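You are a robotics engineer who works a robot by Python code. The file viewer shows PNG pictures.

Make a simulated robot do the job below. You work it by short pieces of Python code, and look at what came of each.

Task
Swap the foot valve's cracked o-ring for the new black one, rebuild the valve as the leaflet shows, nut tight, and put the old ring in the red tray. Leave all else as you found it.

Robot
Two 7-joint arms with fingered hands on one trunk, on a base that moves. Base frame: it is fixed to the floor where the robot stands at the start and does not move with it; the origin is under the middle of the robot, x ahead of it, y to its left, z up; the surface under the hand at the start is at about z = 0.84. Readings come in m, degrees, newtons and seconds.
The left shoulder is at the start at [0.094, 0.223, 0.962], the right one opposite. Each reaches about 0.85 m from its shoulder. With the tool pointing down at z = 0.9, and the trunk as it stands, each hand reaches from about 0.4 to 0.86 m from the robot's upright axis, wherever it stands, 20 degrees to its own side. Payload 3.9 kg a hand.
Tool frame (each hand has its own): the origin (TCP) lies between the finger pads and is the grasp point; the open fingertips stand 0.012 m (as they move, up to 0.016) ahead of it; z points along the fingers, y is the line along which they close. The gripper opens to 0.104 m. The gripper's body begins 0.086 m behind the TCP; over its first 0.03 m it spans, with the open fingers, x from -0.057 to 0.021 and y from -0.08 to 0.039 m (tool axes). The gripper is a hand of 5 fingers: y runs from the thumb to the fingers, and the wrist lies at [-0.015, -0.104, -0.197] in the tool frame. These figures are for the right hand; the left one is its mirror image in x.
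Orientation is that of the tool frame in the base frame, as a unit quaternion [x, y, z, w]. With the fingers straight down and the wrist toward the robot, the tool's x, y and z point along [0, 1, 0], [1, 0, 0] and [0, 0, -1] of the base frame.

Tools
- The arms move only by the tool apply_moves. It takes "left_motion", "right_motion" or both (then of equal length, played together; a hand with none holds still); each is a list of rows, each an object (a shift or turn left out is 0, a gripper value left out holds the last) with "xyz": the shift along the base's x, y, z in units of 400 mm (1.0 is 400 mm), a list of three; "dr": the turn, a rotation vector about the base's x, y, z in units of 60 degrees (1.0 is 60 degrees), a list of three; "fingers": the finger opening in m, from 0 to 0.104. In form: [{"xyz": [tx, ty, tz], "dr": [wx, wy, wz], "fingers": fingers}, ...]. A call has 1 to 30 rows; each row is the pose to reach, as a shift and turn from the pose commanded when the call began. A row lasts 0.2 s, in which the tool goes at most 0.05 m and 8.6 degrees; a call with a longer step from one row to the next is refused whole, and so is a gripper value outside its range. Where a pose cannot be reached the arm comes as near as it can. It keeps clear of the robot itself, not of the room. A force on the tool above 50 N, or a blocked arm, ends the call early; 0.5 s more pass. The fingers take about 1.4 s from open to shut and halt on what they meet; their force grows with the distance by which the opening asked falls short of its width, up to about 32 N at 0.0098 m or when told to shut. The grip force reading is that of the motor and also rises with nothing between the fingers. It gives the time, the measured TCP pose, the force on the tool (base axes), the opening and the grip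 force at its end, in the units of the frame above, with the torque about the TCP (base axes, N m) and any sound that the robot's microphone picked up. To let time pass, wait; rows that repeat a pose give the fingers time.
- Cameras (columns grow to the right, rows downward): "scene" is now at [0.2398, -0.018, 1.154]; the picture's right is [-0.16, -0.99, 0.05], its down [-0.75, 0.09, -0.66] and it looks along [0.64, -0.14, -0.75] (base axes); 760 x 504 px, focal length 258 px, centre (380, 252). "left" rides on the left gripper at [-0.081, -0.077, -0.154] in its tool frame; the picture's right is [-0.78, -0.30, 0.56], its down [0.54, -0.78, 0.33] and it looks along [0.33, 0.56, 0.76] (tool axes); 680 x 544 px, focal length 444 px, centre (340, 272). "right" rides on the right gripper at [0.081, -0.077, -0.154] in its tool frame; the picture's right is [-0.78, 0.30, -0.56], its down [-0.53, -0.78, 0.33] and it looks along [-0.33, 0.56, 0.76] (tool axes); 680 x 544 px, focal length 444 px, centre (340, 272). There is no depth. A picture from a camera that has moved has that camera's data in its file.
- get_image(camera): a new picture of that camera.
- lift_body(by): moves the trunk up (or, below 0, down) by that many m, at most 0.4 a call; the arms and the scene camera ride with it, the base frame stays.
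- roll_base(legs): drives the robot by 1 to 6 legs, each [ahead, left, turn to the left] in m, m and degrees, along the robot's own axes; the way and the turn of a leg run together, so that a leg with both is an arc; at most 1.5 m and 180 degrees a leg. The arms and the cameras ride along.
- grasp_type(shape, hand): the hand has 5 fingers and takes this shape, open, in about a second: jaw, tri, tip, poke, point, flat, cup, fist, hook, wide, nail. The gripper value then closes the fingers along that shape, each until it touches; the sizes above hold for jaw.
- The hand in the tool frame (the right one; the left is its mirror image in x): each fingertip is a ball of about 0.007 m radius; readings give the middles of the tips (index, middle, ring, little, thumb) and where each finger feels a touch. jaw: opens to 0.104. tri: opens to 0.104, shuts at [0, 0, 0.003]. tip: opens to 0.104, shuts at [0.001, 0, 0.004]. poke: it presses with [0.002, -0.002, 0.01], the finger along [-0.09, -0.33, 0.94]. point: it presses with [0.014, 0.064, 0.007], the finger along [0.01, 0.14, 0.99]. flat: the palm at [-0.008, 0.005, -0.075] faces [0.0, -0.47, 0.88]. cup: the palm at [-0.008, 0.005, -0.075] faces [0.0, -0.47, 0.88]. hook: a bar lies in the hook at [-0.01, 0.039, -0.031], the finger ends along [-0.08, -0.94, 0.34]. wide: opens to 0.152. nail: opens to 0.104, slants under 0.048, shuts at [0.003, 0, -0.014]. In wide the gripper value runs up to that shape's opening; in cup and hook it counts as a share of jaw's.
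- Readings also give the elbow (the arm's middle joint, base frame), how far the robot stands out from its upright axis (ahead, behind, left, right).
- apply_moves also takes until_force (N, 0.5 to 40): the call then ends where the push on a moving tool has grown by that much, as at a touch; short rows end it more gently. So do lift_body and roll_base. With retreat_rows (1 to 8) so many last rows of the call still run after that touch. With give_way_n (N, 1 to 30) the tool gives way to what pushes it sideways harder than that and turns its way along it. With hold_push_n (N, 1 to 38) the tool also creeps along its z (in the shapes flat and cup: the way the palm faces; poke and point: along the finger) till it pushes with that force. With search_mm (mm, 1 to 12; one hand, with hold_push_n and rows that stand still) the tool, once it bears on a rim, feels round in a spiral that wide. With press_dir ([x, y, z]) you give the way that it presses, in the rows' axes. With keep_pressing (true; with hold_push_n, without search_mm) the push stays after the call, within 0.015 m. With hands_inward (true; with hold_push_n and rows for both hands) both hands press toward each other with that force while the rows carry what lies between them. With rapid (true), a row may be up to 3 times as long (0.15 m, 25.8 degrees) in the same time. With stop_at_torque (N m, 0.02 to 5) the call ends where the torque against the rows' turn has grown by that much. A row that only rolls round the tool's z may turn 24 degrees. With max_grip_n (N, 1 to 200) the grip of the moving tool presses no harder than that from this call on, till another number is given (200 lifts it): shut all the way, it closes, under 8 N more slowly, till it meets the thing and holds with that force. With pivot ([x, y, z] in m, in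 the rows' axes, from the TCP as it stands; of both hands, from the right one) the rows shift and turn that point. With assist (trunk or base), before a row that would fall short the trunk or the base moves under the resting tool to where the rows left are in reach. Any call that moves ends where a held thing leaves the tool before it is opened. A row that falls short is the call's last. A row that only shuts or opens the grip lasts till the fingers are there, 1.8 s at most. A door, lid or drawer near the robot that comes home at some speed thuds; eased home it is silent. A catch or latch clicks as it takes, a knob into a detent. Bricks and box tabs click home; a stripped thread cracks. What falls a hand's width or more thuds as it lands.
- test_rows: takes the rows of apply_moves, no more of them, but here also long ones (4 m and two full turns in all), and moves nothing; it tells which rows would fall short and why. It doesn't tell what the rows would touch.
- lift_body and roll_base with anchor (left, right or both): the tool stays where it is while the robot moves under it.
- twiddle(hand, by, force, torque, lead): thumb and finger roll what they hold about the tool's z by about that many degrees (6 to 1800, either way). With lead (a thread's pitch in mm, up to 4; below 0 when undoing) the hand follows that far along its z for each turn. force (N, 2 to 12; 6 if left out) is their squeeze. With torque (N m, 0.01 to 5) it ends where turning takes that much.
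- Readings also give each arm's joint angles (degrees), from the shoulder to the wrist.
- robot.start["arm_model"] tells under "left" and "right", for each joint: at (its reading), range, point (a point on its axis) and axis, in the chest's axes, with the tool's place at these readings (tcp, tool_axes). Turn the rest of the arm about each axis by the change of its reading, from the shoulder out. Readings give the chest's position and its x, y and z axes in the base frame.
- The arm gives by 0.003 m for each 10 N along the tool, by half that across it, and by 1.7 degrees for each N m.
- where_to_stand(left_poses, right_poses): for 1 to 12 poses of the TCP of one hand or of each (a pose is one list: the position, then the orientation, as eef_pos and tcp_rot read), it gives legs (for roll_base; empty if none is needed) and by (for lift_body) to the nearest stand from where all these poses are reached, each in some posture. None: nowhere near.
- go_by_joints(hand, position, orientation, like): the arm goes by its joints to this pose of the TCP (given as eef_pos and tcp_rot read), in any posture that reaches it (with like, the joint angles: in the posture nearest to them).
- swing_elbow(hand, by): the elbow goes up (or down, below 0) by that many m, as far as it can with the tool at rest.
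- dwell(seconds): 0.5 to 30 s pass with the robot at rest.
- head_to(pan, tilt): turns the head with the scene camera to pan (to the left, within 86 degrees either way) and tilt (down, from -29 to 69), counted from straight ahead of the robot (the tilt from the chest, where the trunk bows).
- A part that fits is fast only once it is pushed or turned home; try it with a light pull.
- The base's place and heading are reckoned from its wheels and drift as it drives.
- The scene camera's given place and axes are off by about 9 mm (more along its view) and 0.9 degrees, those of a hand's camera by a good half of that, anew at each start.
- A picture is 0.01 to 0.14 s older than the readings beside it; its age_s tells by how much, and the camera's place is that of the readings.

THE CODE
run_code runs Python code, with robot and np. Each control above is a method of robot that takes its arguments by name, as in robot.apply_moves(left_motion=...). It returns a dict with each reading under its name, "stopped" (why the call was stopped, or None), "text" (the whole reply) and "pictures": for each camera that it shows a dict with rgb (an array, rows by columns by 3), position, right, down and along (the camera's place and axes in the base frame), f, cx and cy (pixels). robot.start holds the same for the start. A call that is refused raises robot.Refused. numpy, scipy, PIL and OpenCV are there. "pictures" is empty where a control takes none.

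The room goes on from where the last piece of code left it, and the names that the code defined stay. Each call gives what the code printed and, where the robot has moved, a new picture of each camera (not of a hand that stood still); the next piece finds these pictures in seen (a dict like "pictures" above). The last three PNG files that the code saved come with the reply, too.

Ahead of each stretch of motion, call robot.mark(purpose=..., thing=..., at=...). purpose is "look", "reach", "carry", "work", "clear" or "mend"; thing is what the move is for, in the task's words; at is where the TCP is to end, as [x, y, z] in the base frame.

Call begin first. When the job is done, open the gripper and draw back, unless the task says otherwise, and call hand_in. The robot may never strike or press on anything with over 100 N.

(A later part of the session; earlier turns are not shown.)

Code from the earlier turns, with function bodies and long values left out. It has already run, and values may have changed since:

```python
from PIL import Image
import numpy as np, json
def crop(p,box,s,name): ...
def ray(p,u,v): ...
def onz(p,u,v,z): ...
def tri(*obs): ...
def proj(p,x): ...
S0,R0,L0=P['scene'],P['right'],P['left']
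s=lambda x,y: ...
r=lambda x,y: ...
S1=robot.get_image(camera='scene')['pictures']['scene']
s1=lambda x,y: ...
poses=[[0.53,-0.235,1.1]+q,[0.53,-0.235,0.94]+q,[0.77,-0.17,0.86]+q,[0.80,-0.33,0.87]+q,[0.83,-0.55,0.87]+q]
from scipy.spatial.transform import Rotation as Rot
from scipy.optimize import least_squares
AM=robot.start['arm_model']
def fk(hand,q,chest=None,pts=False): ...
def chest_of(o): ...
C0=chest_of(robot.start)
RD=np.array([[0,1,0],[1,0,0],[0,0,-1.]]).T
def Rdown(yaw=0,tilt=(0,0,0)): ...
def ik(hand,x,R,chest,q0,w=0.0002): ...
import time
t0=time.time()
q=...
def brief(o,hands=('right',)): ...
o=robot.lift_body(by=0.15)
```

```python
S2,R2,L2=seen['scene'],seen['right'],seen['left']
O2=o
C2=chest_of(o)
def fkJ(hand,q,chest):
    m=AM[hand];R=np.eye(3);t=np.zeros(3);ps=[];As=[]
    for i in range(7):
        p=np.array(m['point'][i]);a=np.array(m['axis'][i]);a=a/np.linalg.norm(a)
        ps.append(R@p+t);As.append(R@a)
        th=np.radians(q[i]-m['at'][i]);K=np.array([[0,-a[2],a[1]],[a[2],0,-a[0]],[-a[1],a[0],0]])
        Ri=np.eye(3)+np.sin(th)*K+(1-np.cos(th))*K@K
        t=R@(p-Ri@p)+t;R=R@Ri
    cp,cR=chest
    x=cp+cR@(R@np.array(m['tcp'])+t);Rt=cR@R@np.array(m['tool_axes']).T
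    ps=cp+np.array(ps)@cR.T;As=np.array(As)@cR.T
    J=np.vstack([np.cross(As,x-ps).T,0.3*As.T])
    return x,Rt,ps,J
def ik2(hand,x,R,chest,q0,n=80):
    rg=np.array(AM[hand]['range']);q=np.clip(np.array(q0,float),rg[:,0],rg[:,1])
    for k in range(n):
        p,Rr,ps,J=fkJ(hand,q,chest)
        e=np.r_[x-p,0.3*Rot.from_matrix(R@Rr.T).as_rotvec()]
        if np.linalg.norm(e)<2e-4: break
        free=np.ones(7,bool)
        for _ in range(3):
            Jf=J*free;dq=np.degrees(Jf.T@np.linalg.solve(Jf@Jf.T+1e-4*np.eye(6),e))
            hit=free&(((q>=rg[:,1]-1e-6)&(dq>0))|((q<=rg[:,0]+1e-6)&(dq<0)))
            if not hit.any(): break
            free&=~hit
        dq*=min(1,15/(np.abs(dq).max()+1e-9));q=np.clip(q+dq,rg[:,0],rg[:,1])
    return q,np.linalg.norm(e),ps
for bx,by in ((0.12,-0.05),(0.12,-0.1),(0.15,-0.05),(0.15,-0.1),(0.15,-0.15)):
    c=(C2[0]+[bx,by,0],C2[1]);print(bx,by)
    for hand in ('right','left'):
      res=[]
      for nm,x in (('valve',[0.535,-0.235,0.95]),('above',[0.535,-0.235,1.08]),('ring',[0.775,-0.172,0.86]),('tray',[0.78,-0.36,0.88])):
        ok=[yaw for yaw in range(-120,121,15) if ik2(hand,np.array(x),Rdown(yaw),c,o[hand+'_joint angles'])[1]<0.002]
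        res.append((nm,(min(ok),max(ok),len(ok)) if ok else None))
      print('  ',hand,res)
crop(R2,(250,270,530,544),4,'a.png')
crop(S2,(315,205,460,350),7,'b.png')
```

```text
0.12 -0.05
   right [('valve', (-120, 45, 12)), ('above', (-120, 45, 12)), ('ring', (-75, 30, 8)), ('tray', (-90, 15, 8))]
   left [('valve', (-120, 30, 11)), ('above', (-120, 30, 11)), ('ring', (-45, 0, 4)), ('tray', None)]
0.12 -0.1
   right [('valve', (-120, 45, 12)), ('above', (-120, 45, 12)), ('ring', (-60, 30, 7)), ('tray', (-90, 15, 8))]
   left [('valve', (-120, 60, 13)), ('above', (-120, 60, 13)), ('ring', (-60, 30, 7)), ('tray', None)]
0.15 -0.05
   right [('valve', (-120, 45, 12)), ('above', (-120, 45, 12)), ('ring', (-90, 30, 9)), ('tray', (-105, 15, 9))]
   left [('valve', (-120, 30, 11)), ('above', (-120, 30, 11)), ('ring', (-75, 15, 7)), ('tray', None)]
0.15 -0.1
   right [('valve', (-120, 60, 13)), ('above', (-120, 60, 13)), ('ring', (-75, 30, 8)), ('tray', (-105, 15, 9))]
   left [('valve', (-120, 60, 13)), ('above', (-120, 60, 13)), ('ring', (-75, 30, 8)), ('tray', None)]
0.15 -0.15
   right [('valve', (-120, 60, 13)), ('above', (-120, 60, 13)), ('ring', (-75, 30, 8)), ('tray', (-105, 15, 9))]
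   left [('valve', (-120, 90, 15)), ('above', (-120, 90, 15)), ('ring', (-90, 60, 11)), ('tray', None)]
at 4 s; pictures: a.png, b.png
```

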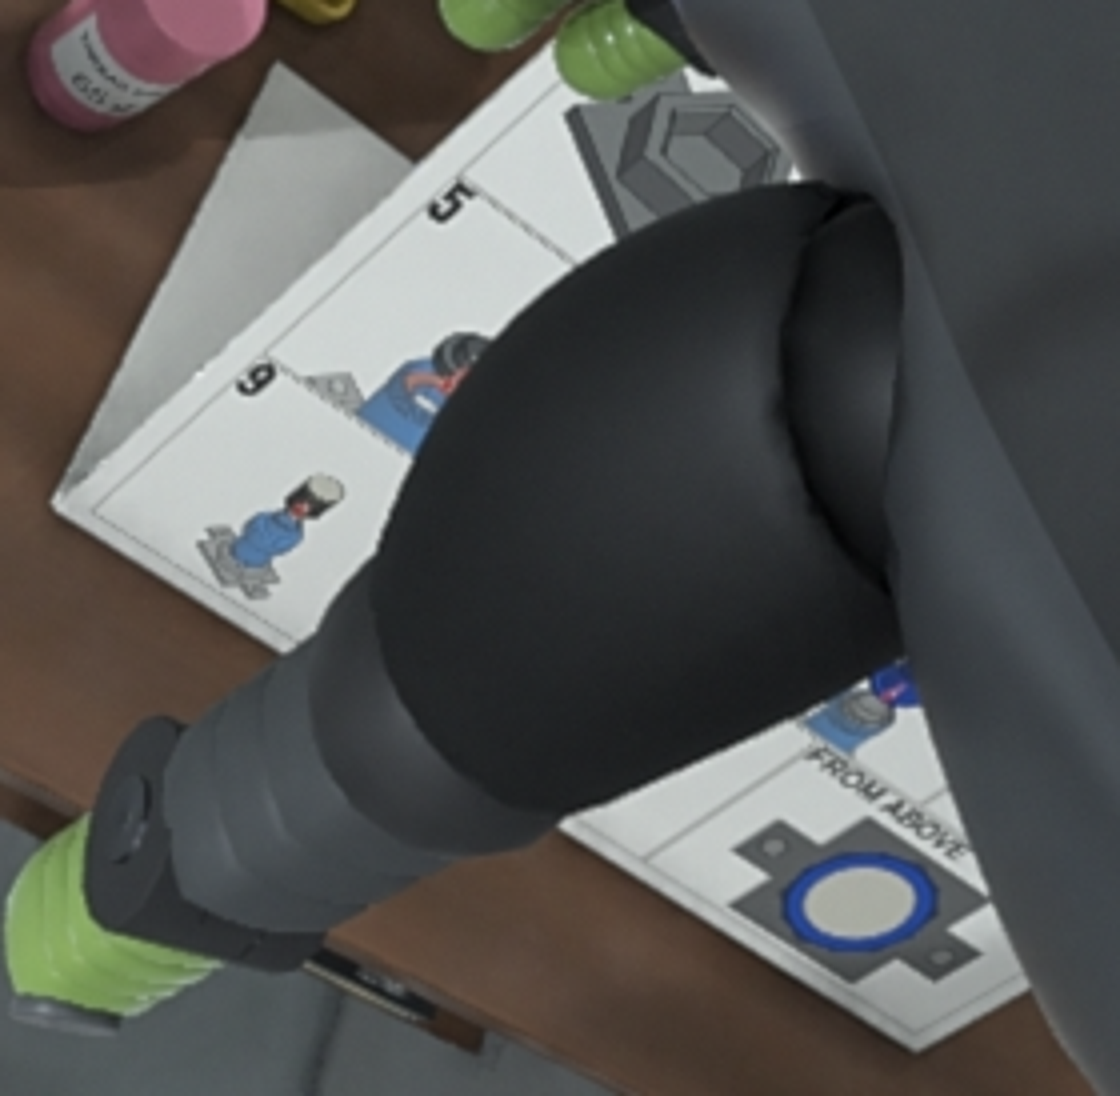

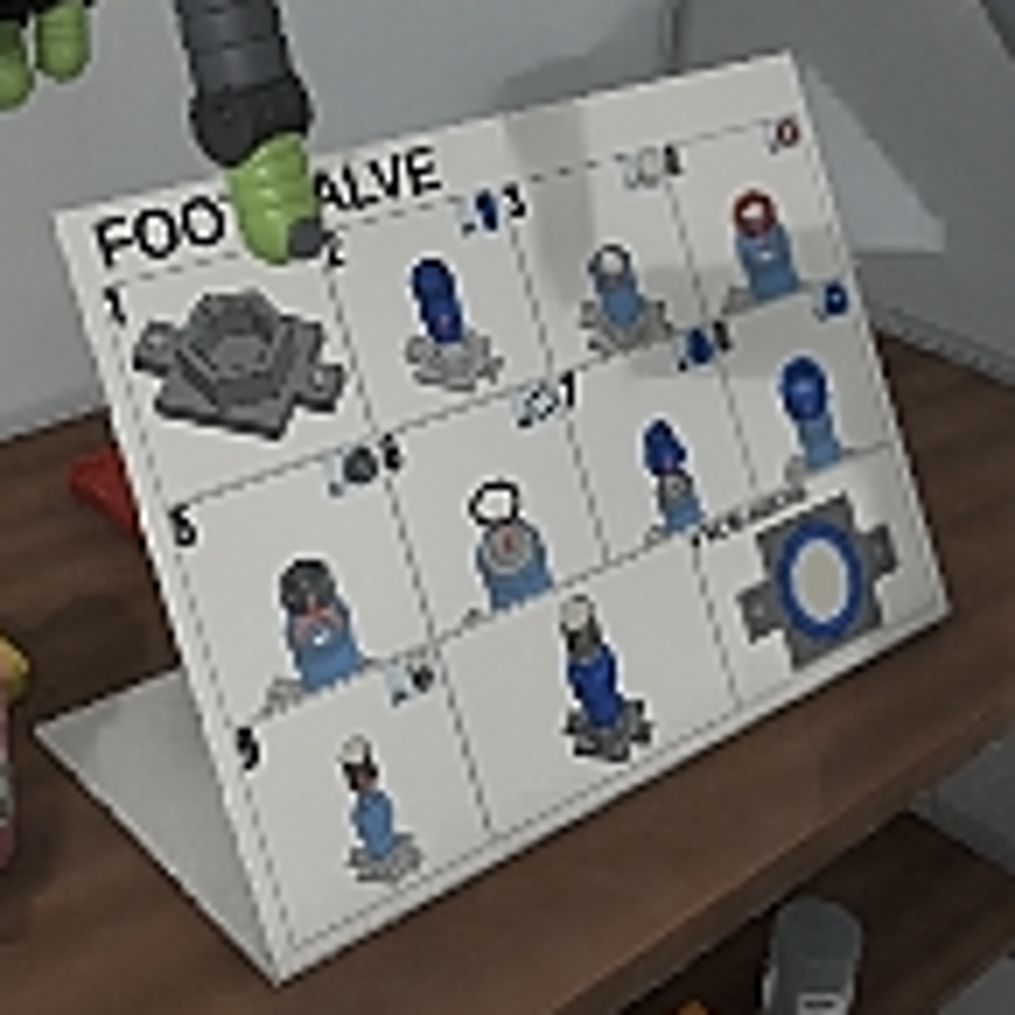

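```python
print('low shelf',tri((S0,378,367),(S1,239,475)))
print('mid shelf',tri((S0,378,336),(S1,226,433),(R2,27,357)))
print('top front-left',tri((S0,397,288),(S1,205,373),(S2,226,432)))
print('top back-left',tri((S0,369,127),(S1,146,194),(S2,183,311),(R2,220,61),(L2,537,111),(L0,507,33)))
print('box',tri((S0,546,444),(S1,424,445),(S2,448,487)),tri((S0,639,420),(S1,468,383),(S2,480,434)))
print('cap',tri(r(530,625),(R2,202,257)), 'boltL',tri(r(126,803),(R2,127,282)),'boltR',tri(r(426,1002),(R2,195,324)),'ring',tri(r(440,262),(R2,206,143),(L0,665,66),(L2,665,156)))
for z in (0.1,0.2,0.3,0.4,0.5):
    print(z,[onz(S0,*q,z)[:2] for q in ((375,468),(338,474),(410,478),(303,502),(438,502))])
```

```text
low shelf (array([ 0.5209, -0.102 ,  0.2115]), [0.00036968213304055684, 0.0003696821330405996])
mid shelf (array([ 0.4926, -0.1032,  0.5305]), [0.019290987951422207, 0.011432146997613265, 0.027910172424525505])
top front-left (array([ 0.406 , -0.0852,  0.9215]), [0.02046917442399489, 0.010702074286322437, 0.02883203485389397])
top back-left (array([ 0.9525, -0.1132,  0.8442]), [0.004848342730247243, 0.0057131371696902255, 0.004723231352599777, 0.008562666999005687, 0.004130376906603658, 0.00889253163963335])
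box (array([ 0.2315, -0.6789,  0.0493]), [0.01277616085788997, 0.02288897935862813, 0.03565094041371573]) (array([ 0.2346, -0.8847,  0.2334]), [0.005623063928562468, 0.0029879860022136743, 0.0046954892188666355])
cap (array([ 0.5438, -0.2373,  0.9977]), [0.0006658534202919037, 0.0006658534202918881]) boltL (array([ 0.5432, -0.1916,  0.8488]), [0.00014402952541249907, 0.00014402952541249931]) boltR (array([ 0.536 , -0.2821,  0.8562]), [0.0005216125615543344, 0.000521612561554248]) ring (array([ 0.7935, -0.1716,  0.8401]), [0.0029222808464391143, 0.0047672011293999296, 0.003749816851354884, 0.0042247241124581635])
0.1 [array([ 0.2561, -0.0562]), array([0.26  , 0.0586]), array([ 0.2157, -0.1596]), array([0.214, 0.162]), array([ 0.1503, -0.2295])]
0.2 [array([ 0.2546, -0.0526]), array([0.2581, 0.0513]), array([ 0.2179, -0.1462]), array([0.2164, 0.1449]), array([ 0.1588, -0.2094])]
0.3 [array([ 0.253, -0.049]), array([0.2562, 0.044 ]), array([ 0.2202, -0.1327]), array([0.2189, 0.1278]), array([ 0.1672, -0.1894])]
0.4 [array([ 0.2515, -0.0453]), array([0.2543, 0.0368]), array([ 0.2225, -0.1193]), array([0.2213, 0.1108]), array([ 0.1757, -0.1693])]
0.5 [array([ 0.2499, -0.0417]), array([0.2523, 0.0295]), array([ 0.2248, -0.1059]), array([0.2238, 0.0937]), array([ 0.1842, -0.1492])]
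at 4 s; pictures: none, as the robot has not moved
```

```python
robot.mark(purpose='reach',thing='foot valve',at=[0.559,-0.387,1.228])
o=robot.roll_base(legs=[[0.14,-0.10,0]])
brief(o,('right','left'));print(o['robot x, y, heading'],o['chest position'])
S3a=robot.get_image(camera='scene')['pictures']['scene']
crop(S3a,(300,210,520,430),5,'a.png')
o=robot.head_to(pan=-10,tilt=42)
O3=o
```

```text
t 6.0 stopped: None
right pos [0.5592, -0.3865, 1.2282] q [0.706, 0.708, -0.001, 0.0] F [-0.1, 1.1, -0.5] T [0.0, 0.02, -0.01] w 0.1036 gf 0.1 
  j [112.0, 55.0, -51.2, 105.3, -95.2, 114.7, -134.7] elbow [0.3642, -0.5818, 1.2033]
left pos [0.7375, -0.0015, 1.241] q [0.707, 0.707, -0.002, 0.0] F [0.4, 0.0, -0.1] T [0.01, -0.04, 0.0] w 0.1037 gf 0.1 
  j [105.6, 7.5, -39.2, 61.2, 41.5, -111.8, 31.8] elbow [0.4898, 0.1547, 1.2075]
[0.1394, -0.1016, 0.0] [0.1354, -0.1017, 1.132]
at 7 s; pictures: scene, right, left, a.png
```

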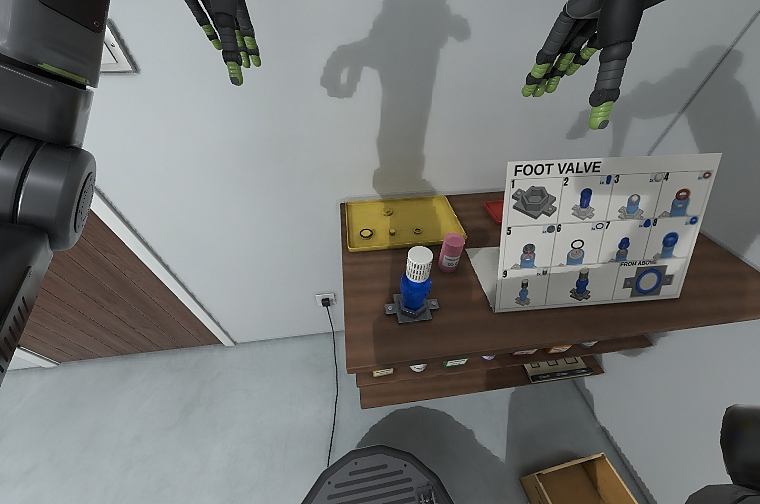

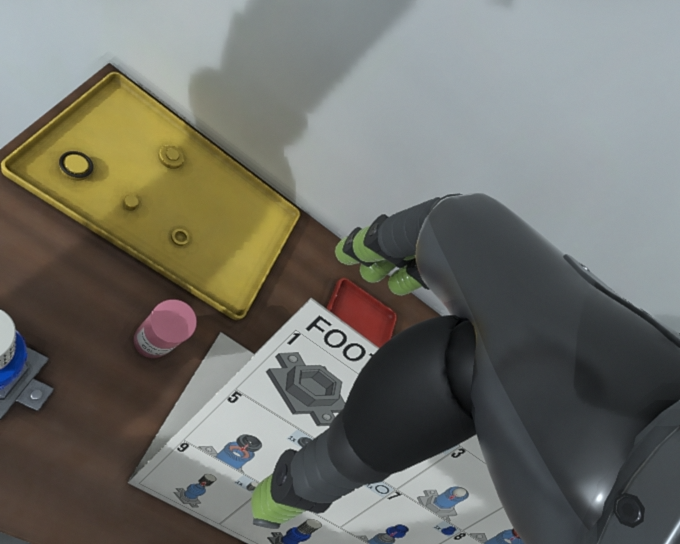

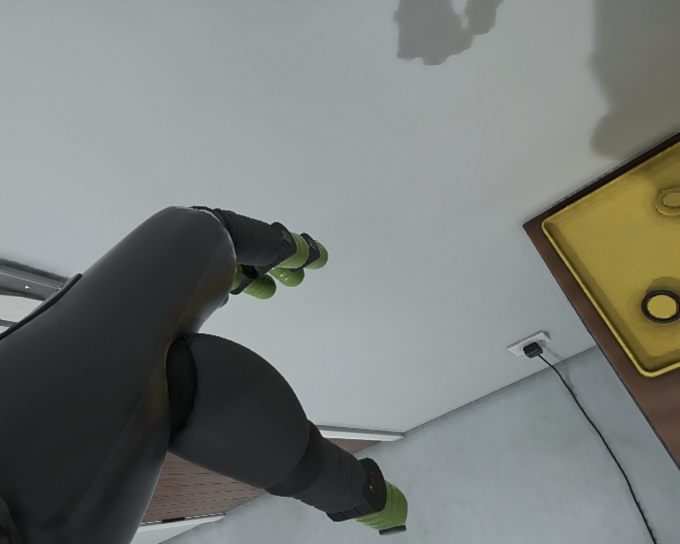

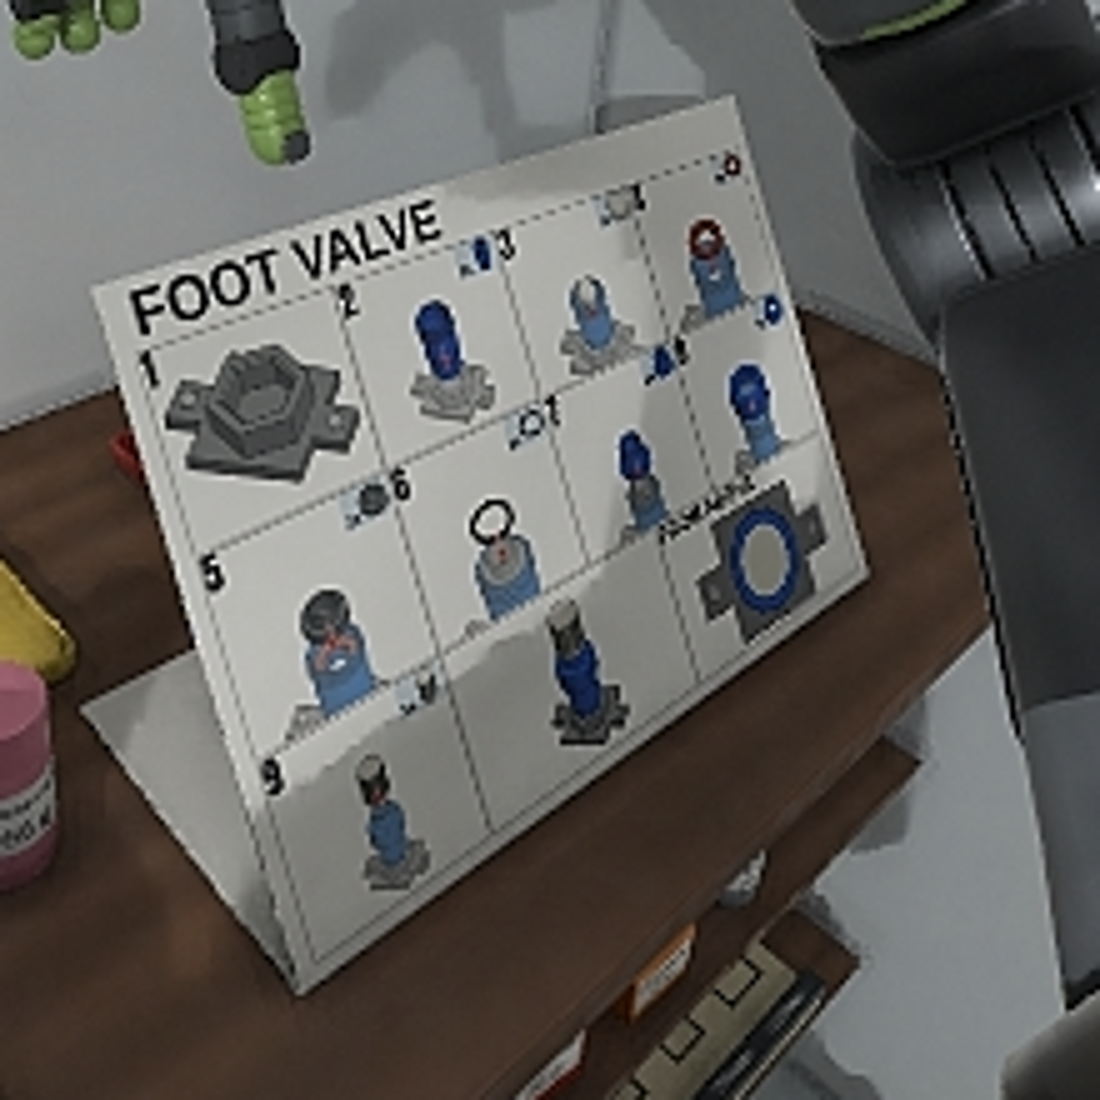

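```python
def shot(cam,n=6):
    ps=[robot.get_image(camera=cam)['pictures'][cam] for _ in range(n)]
    p=dict(ps[-1]);p['rgb']=np.mean([np.array(q['rgb'],float) for q in ps],0);return p
S3,R3,L3=shot('scene'),shot('right'),shot('left')
crop(S3,(490,145,730,320),6,'a.png')
crop(R3,(120,290,560,544),3.4,'b.png')
crop(S3,(335,185,515,335),8,'c.png')
print(robot.get_image(camera='scene')['text'])
```

```text
taken
at 7 s; pictures: a.png, b.png, c.png
```

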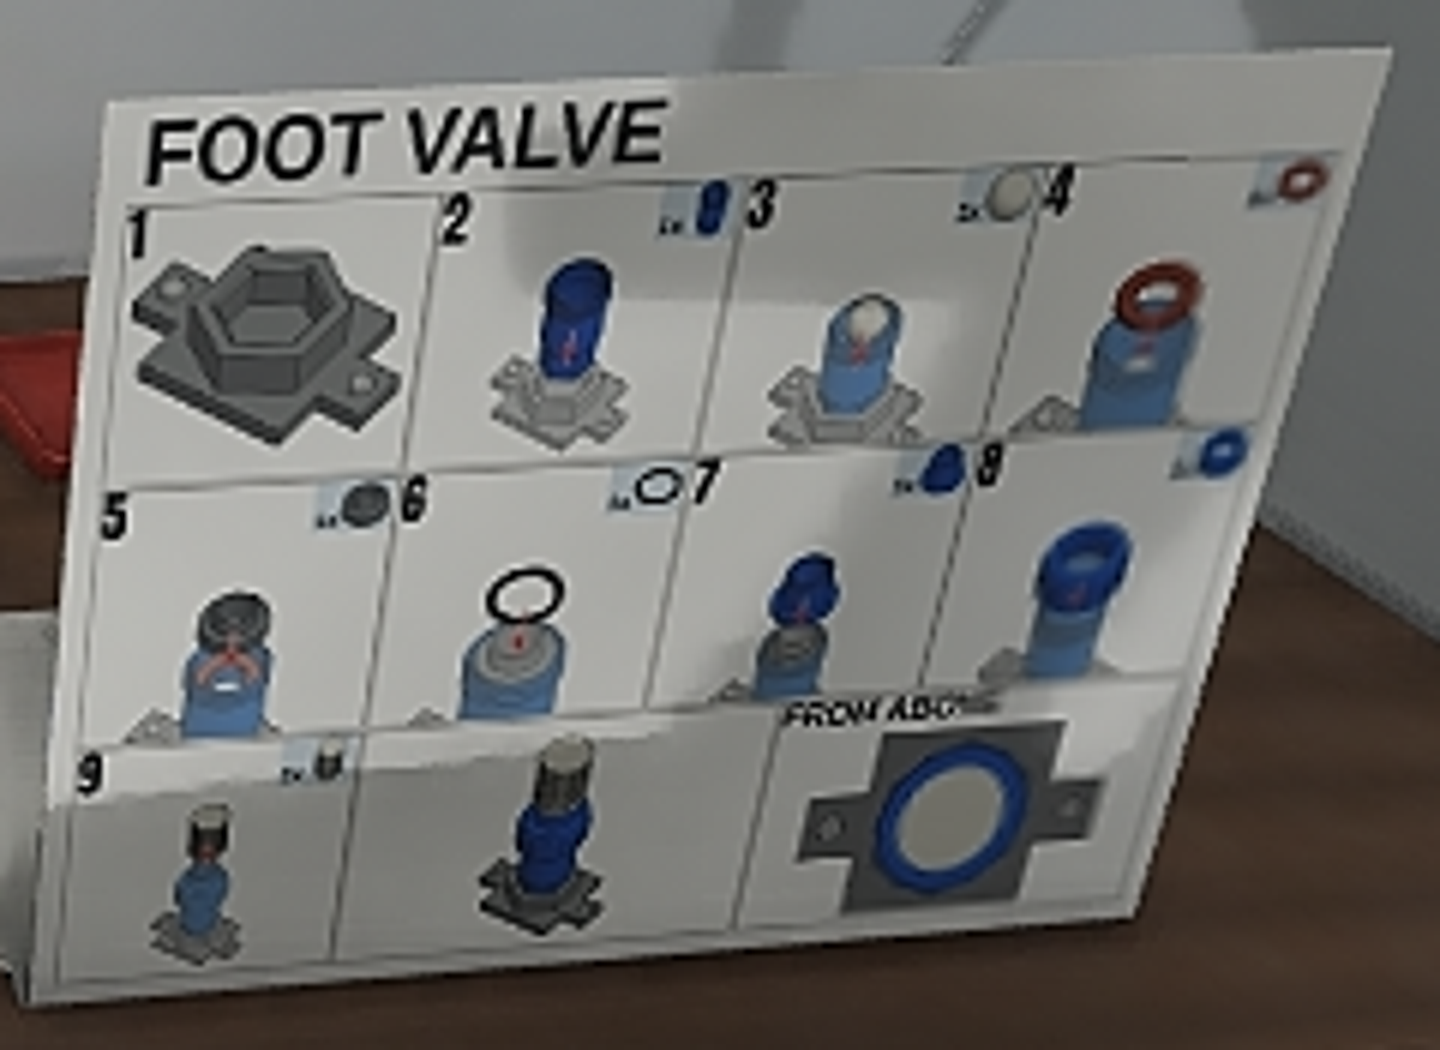

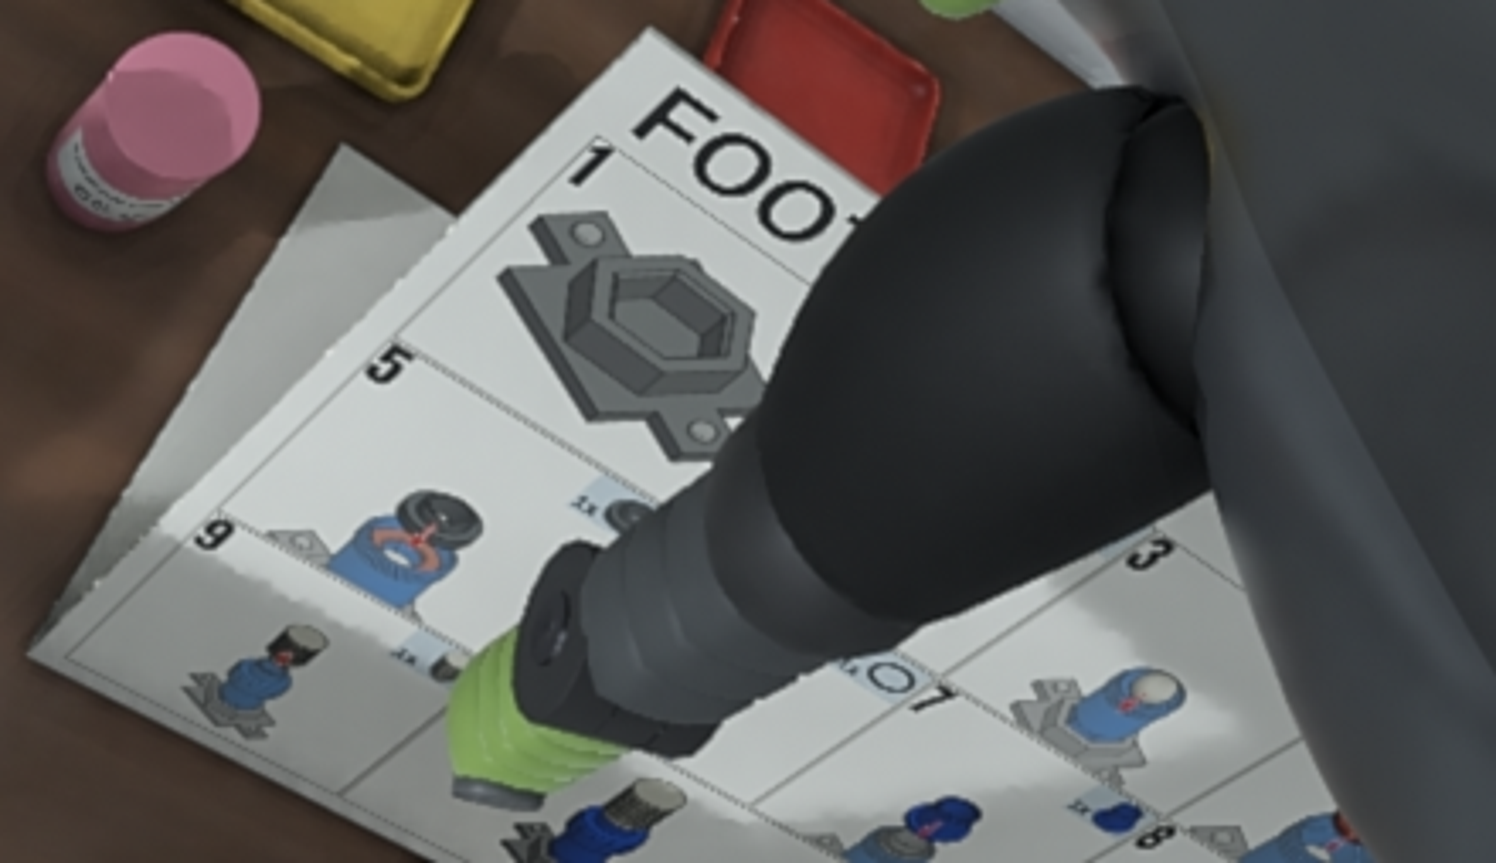

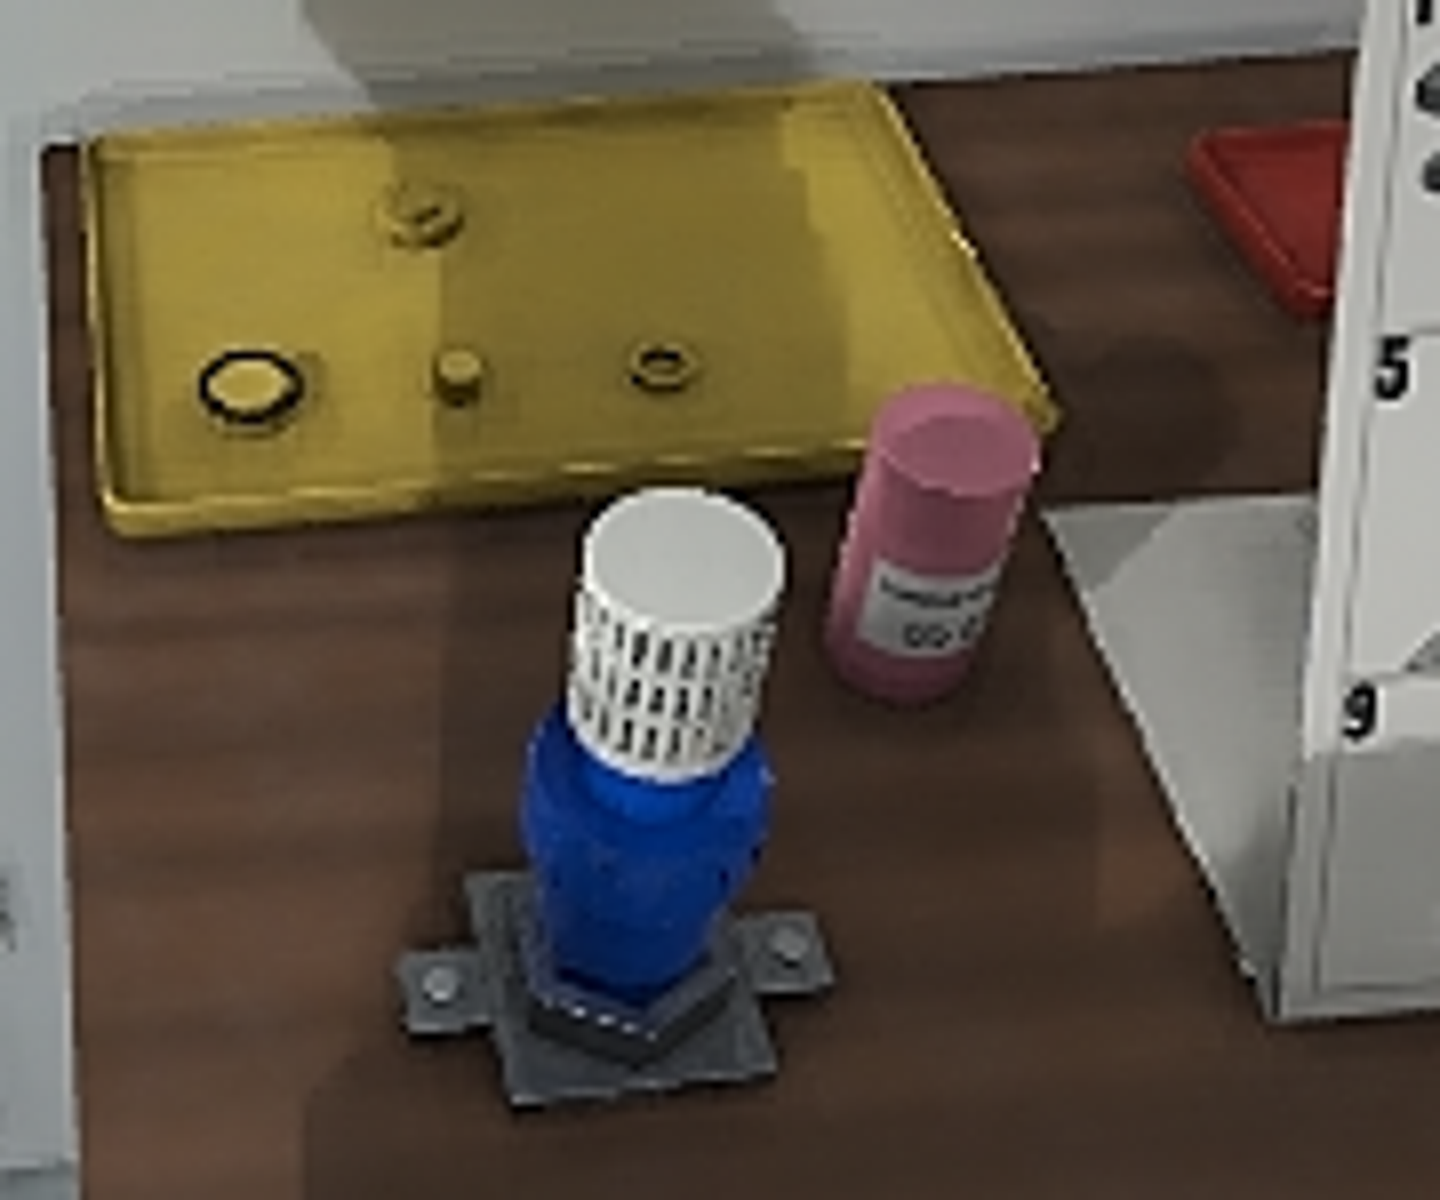

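```python
ST={'o':O3}
def pose(h,o=None):
    o=o or ST['o'];return np.array(o[h+'_eef_pos'],float),Rot.from_quat(o[h+'_tcp_rot']).as_matrix()
CMD={h:pose(h) for h in ('left','right')}
from scipy.interpolate import CubicSpline,PchipInterpolator
def path(h,pts,R1=None,f1=None,vmax=0.04,wmax=7.0,n=None,f0=None,frange=(0,1),rrange=(0,1),ease=True):
    """rows along a smooth curve through pts from the commanded pose"""
    p0,Ra=CMD[h];Pn=np.vstack([p0]+[np.array(p,float) for p in pts])
    rv=np.zeros(3) if R1 is None else Rot.from_matrix(R1@Ra.T).as_rotvec()
    d=np.r_[0,np.cumsum(np.linalg.norm(np.diff(Pn,axis=0),axis=1)+1e-7)];Ln=d[-1]
    cs=PchipInterpolator(d/Ln,Pn) if len(Pn)>2 else (lambda u:Pn[0]+(Pn[1]-Pn[0])*u)
    e=(lambda t:0.5*t+0.5*(3*t*t-2*t**3)) if ease else (lambda t:t)
    k=1.25 if ease else 1
    if n is None: n=int(max(1,np.ceil(k*Ln/vmax),np.ceil(k*np.degrees(np.linalg.norm(rv))/wmax/(rrange[1]-rrange[0]))))
    if f0 is None: f0=min(0.104,ST['o'][h+'_grip_width'])
    rows=[]
    for i in range(1,n+1):
        u=e(i/n);ur=np.clip((u-rrange[0])/(rrange[1]-rrange[0]),0,1)
        row={'xyz':list(map(float,(cs(u)-p0)/0.4)),'dr':list(map(float,np.degrees(rv*ur)/60))}
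        if f1 is not None: row['fingers']=float(f0+(f1-f0)*np.clip((u-frange[0])/(frange[1]-frange[0]),0,1))
        rows.append(row)
    return rows
def run(right=None,left=None,show=True,**kw):
    if right and left:
        while len(right)<len(left): right=right+[right[-1]]
        while len(left)<len(right): left=left+[left[-1]]
    a={}
    if right:a['right_motion']=right
    if left:a['left_motion']=left
    o=robot.apply_moves(**a,**kw);ST['o']=o
    for h,rows in (('right',right),('left',left)):
        if not rows: continue
        if o['stopped'] or any(k in kw for k in('hold_push_n','give_way_n','pivot')): CMD[h]=pose(h,o)
        else:
            p0,Ra=CMD[h];rw=rows[-1]
            CMD[h]=(p0+0.4*np.array(rw.get('xyz',[0,0,0])),Rot.from_rotvec(np.radians(60*np.array(rw.get('dr',[0,0,0])))).as_matrix()@Ra)
    if show: brief(o,[h for h,x in (('right',right),('left',left)) if x])
    return o
robot.mark(purpose='reach',thing='strainer',at=[0.538,-0.237,1.06])
o=robot.grasp_type(shape='tri',hand='right');ST['o']=o;print(o['right_fingertips'])
rows=path('right',[[0.54,-0.275,1.175],[0.538,-0.237,1.06]],Rdown(0),f1=0.075)
print(robot.test_rows(right_motion=rows)['text'])
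o=run(right=rows);print(o['right_fingertips'],o['chest position'])
R4=shot('right');S4=shot('scene');O4=o
```

```text
[[0.0073, 0.0586, 0.0026], [-0.0092, 0.0593, 0.0037], [-0.0243, -0.0067, -0.0526], [-0.0369, -0.0087, -0.0576], [-0.0001, -0.0596, 0.0015]]
every row is in reach
right fingertips at the last pose, as now bent (base frame): [[0.594, -0.228, 1.059], [0.595, -0.245, 1.058], [0.529, -0.26, 1.115], [0.527, -0.273, 1.119], [0.477, -0.236, 1.06]]
t 11.1 stopped: None
right pos [0.5365, -0.2366, 1.0621] q [0.706, 0.708, -0.001, 0.0] F [-0.4, -0.1, 0.1] T [0.01, 0.0, 0.03] w 0.0757 gf 0.1 
  j [112.9, 46.8, -81.1, 131.5, -102.5, 94.8, -96.8] elbow [0.4006, -0.5491, 1.2099]
  > right joints allow a turn about the tool's z of: [300.0, -60.0]
[[0.0077, 0.0455, 0.0032], [-0.0085, 0.0446, 0.0047], [-0.025, -0.0075, -0.0551], [-0.0376, -0.0079, -0.0624], [-0.0009, -0.0463, 0.0034]] [0.1344, -0.1011, 1.1344]
at 11 s; pictures: scene, right
```

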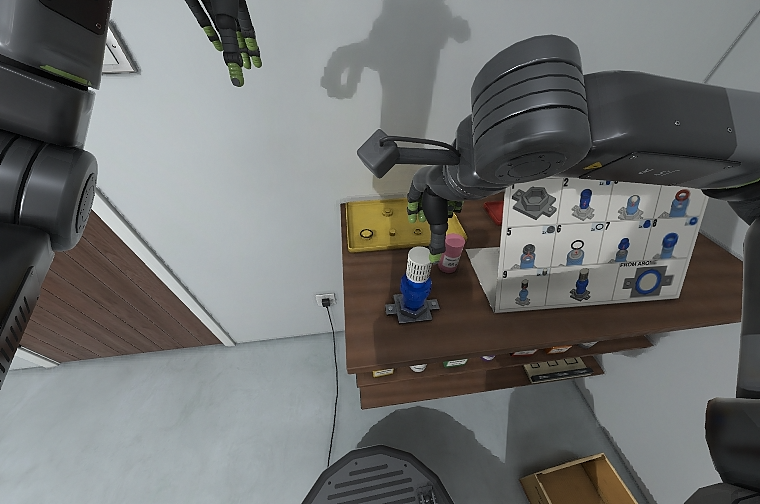

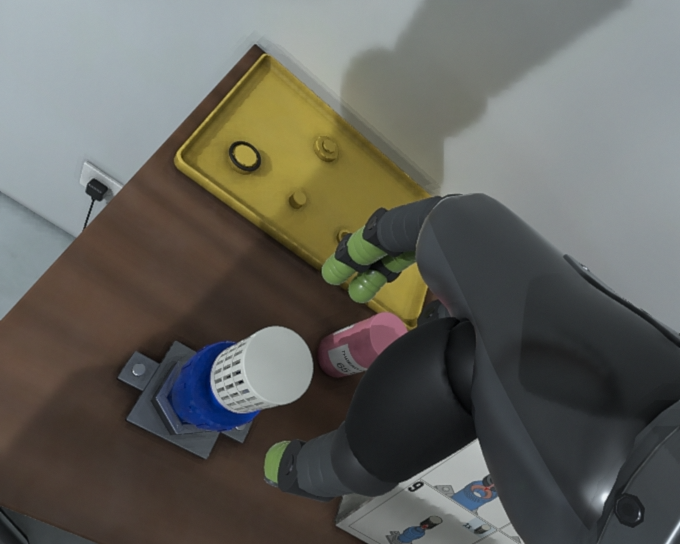

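```python
from PIL import ImageDraw
PIC={'S0':S0,'S1':S1,'S2':S2,'S3':S3,'S3a':S3a,'R0':R0,'R2':R2,'R3':R3,'R4':R4,'L0':L0,'L2':L2,'L3':L3}
def montage(items,name,hw=12,sc=8,cols=7):
    W=2*hw*sc;rows=(len(items)+cols-1)//cols
    M=Image.new('RGB',(cols*(W+4),rows*(W+4)),'white')
    for i,(k,f,u,v) in enumerate(items):
        im=Image.fromarray(np.clip(PIC[k]['rgb'],0,255).astype(np.uint8))
        t=im.transform((W,W),Image.AFFINE,(1/sc,0,u-hw,0,1/sc,v-hw),Image.BICUBIC)
        d=ImageDraw.Draw(t);c=W/2
        for a in ((c-14,c,c-4,c),(c+4,c,c+14,c),(c,c-14,c,c-4),(c,c+4,c,c+14)): d.line(a,fill=(255,0,0))
        d.text((2,2),f'{k} {f}',fill=(0,255,255));M.paste(t,((i%cols)*(W+4),(i//cols)*(W+4)))
    M.save(name)
s3=lambda x,y:(335+x/8,185+y/8)
OBS={
'R0':dict(bL=r(126,803)[1:],bR=r(426,1002)[1:],ring=r(440,262)[1:],p2=r(702,264)[1:],p3=r(607,402)[1:],p4=r(756,543)[1:],cap=r(530,625)[1:],hFL=r(93,936)[1:],hFR=r(329,1072)[1:],lBL=(323,379),lTL=(569,164)),
'R2':dict(bL=(127,282),bR=(195,324),ring=(206,143),p2=(273,137),p3=(247,174),p4=(284,205),cap=(202,257),hFL=(118,312),hFR=(172,341),lBL=(263,396),tBL=(220,61),lF=(319,286),pink=(300,267)),
'R3':dict(bR=(36,395),ring=(76,164),p2=(173,155),p3=(131,201),p4=(180,236),lBL=(128,483),lTL=(311,298),tBL=(110,64),lF=(220,332),pink=(173,321)),
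'R4':dict(bL=(138,369),ring=(245,156),p2=(328,146),p3=(299,198),cap=(277,365),hFL=(127,419),hFR=(207,457),lBL=(336,525),tBL=(255,44)),
'L0':dict(ring=(665,66),tBL=(507,33)),'L2':dict(ring=(665,156),tBL=(537,111),p2=(676,67)),'L3':dict(ring=(661,306),tBL=(523,224),p2=(672,199)),
'S0':dict(bL=s(427,608)[1:],bR=s(684,595)[1:],ring=s(223,258)[1:],p3=s(374,255)[1:],p4=s(520,264)[1:],cap=s(742,145)[1:],hFL=s(485,688)[1:],hFR=s(688,675)[1:],lBL=(570,233),lTL=(623,17),tBL=(369,127),lF=s(820,362)[1:],pink=s(830,230)[1:]),
'S1':dict(bL=s1(696,745)[1:],bR=s1(1013,653)[1:],ring=s1(350,345)[1:],p3=s1(579,317)[1:],cap=s1(861,188)[1:],hFL=s1(802,815)[1:],hFR=s1(1033,730)[1:],lBL=(370,264),tBL=(146,194),lF=s1(1115,363)[1:],pink=s1(1046,243)[1:]),
'S3':dict(bL=s3(440,985),bR=s3(790,943),ring=s3(250,386),p3=s3(458,365),p4=s3(661,362),cap=s3(684,557),hFL=s3(512,1097),hFR=s3(776,1065),lBL=s3(1272,1022),lTL=(507.5,162),tBL=s3(42,150),lF=s3(1043,512),pink=s3(955,440)),
}
def items(keys,skip=('cap','ring','pink')): return [(k,f,*uv) for k in keys for f,uv in OBS[k].items() if f not in skip]
montage(items(['R0','R2','R3','R4','L0','L2','L3']),'a.png')
montage(items(['S0','S1','S3']),'b.png')
montage([(k,f,*uv) for k in OBS for f,uv in OBS[k].items() if f in('cap','ring','pink')],'c.png',hw=45,sc=3,cols=6)
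```

```text
at 11 s; pictures: a.png, b.png, c.png
```

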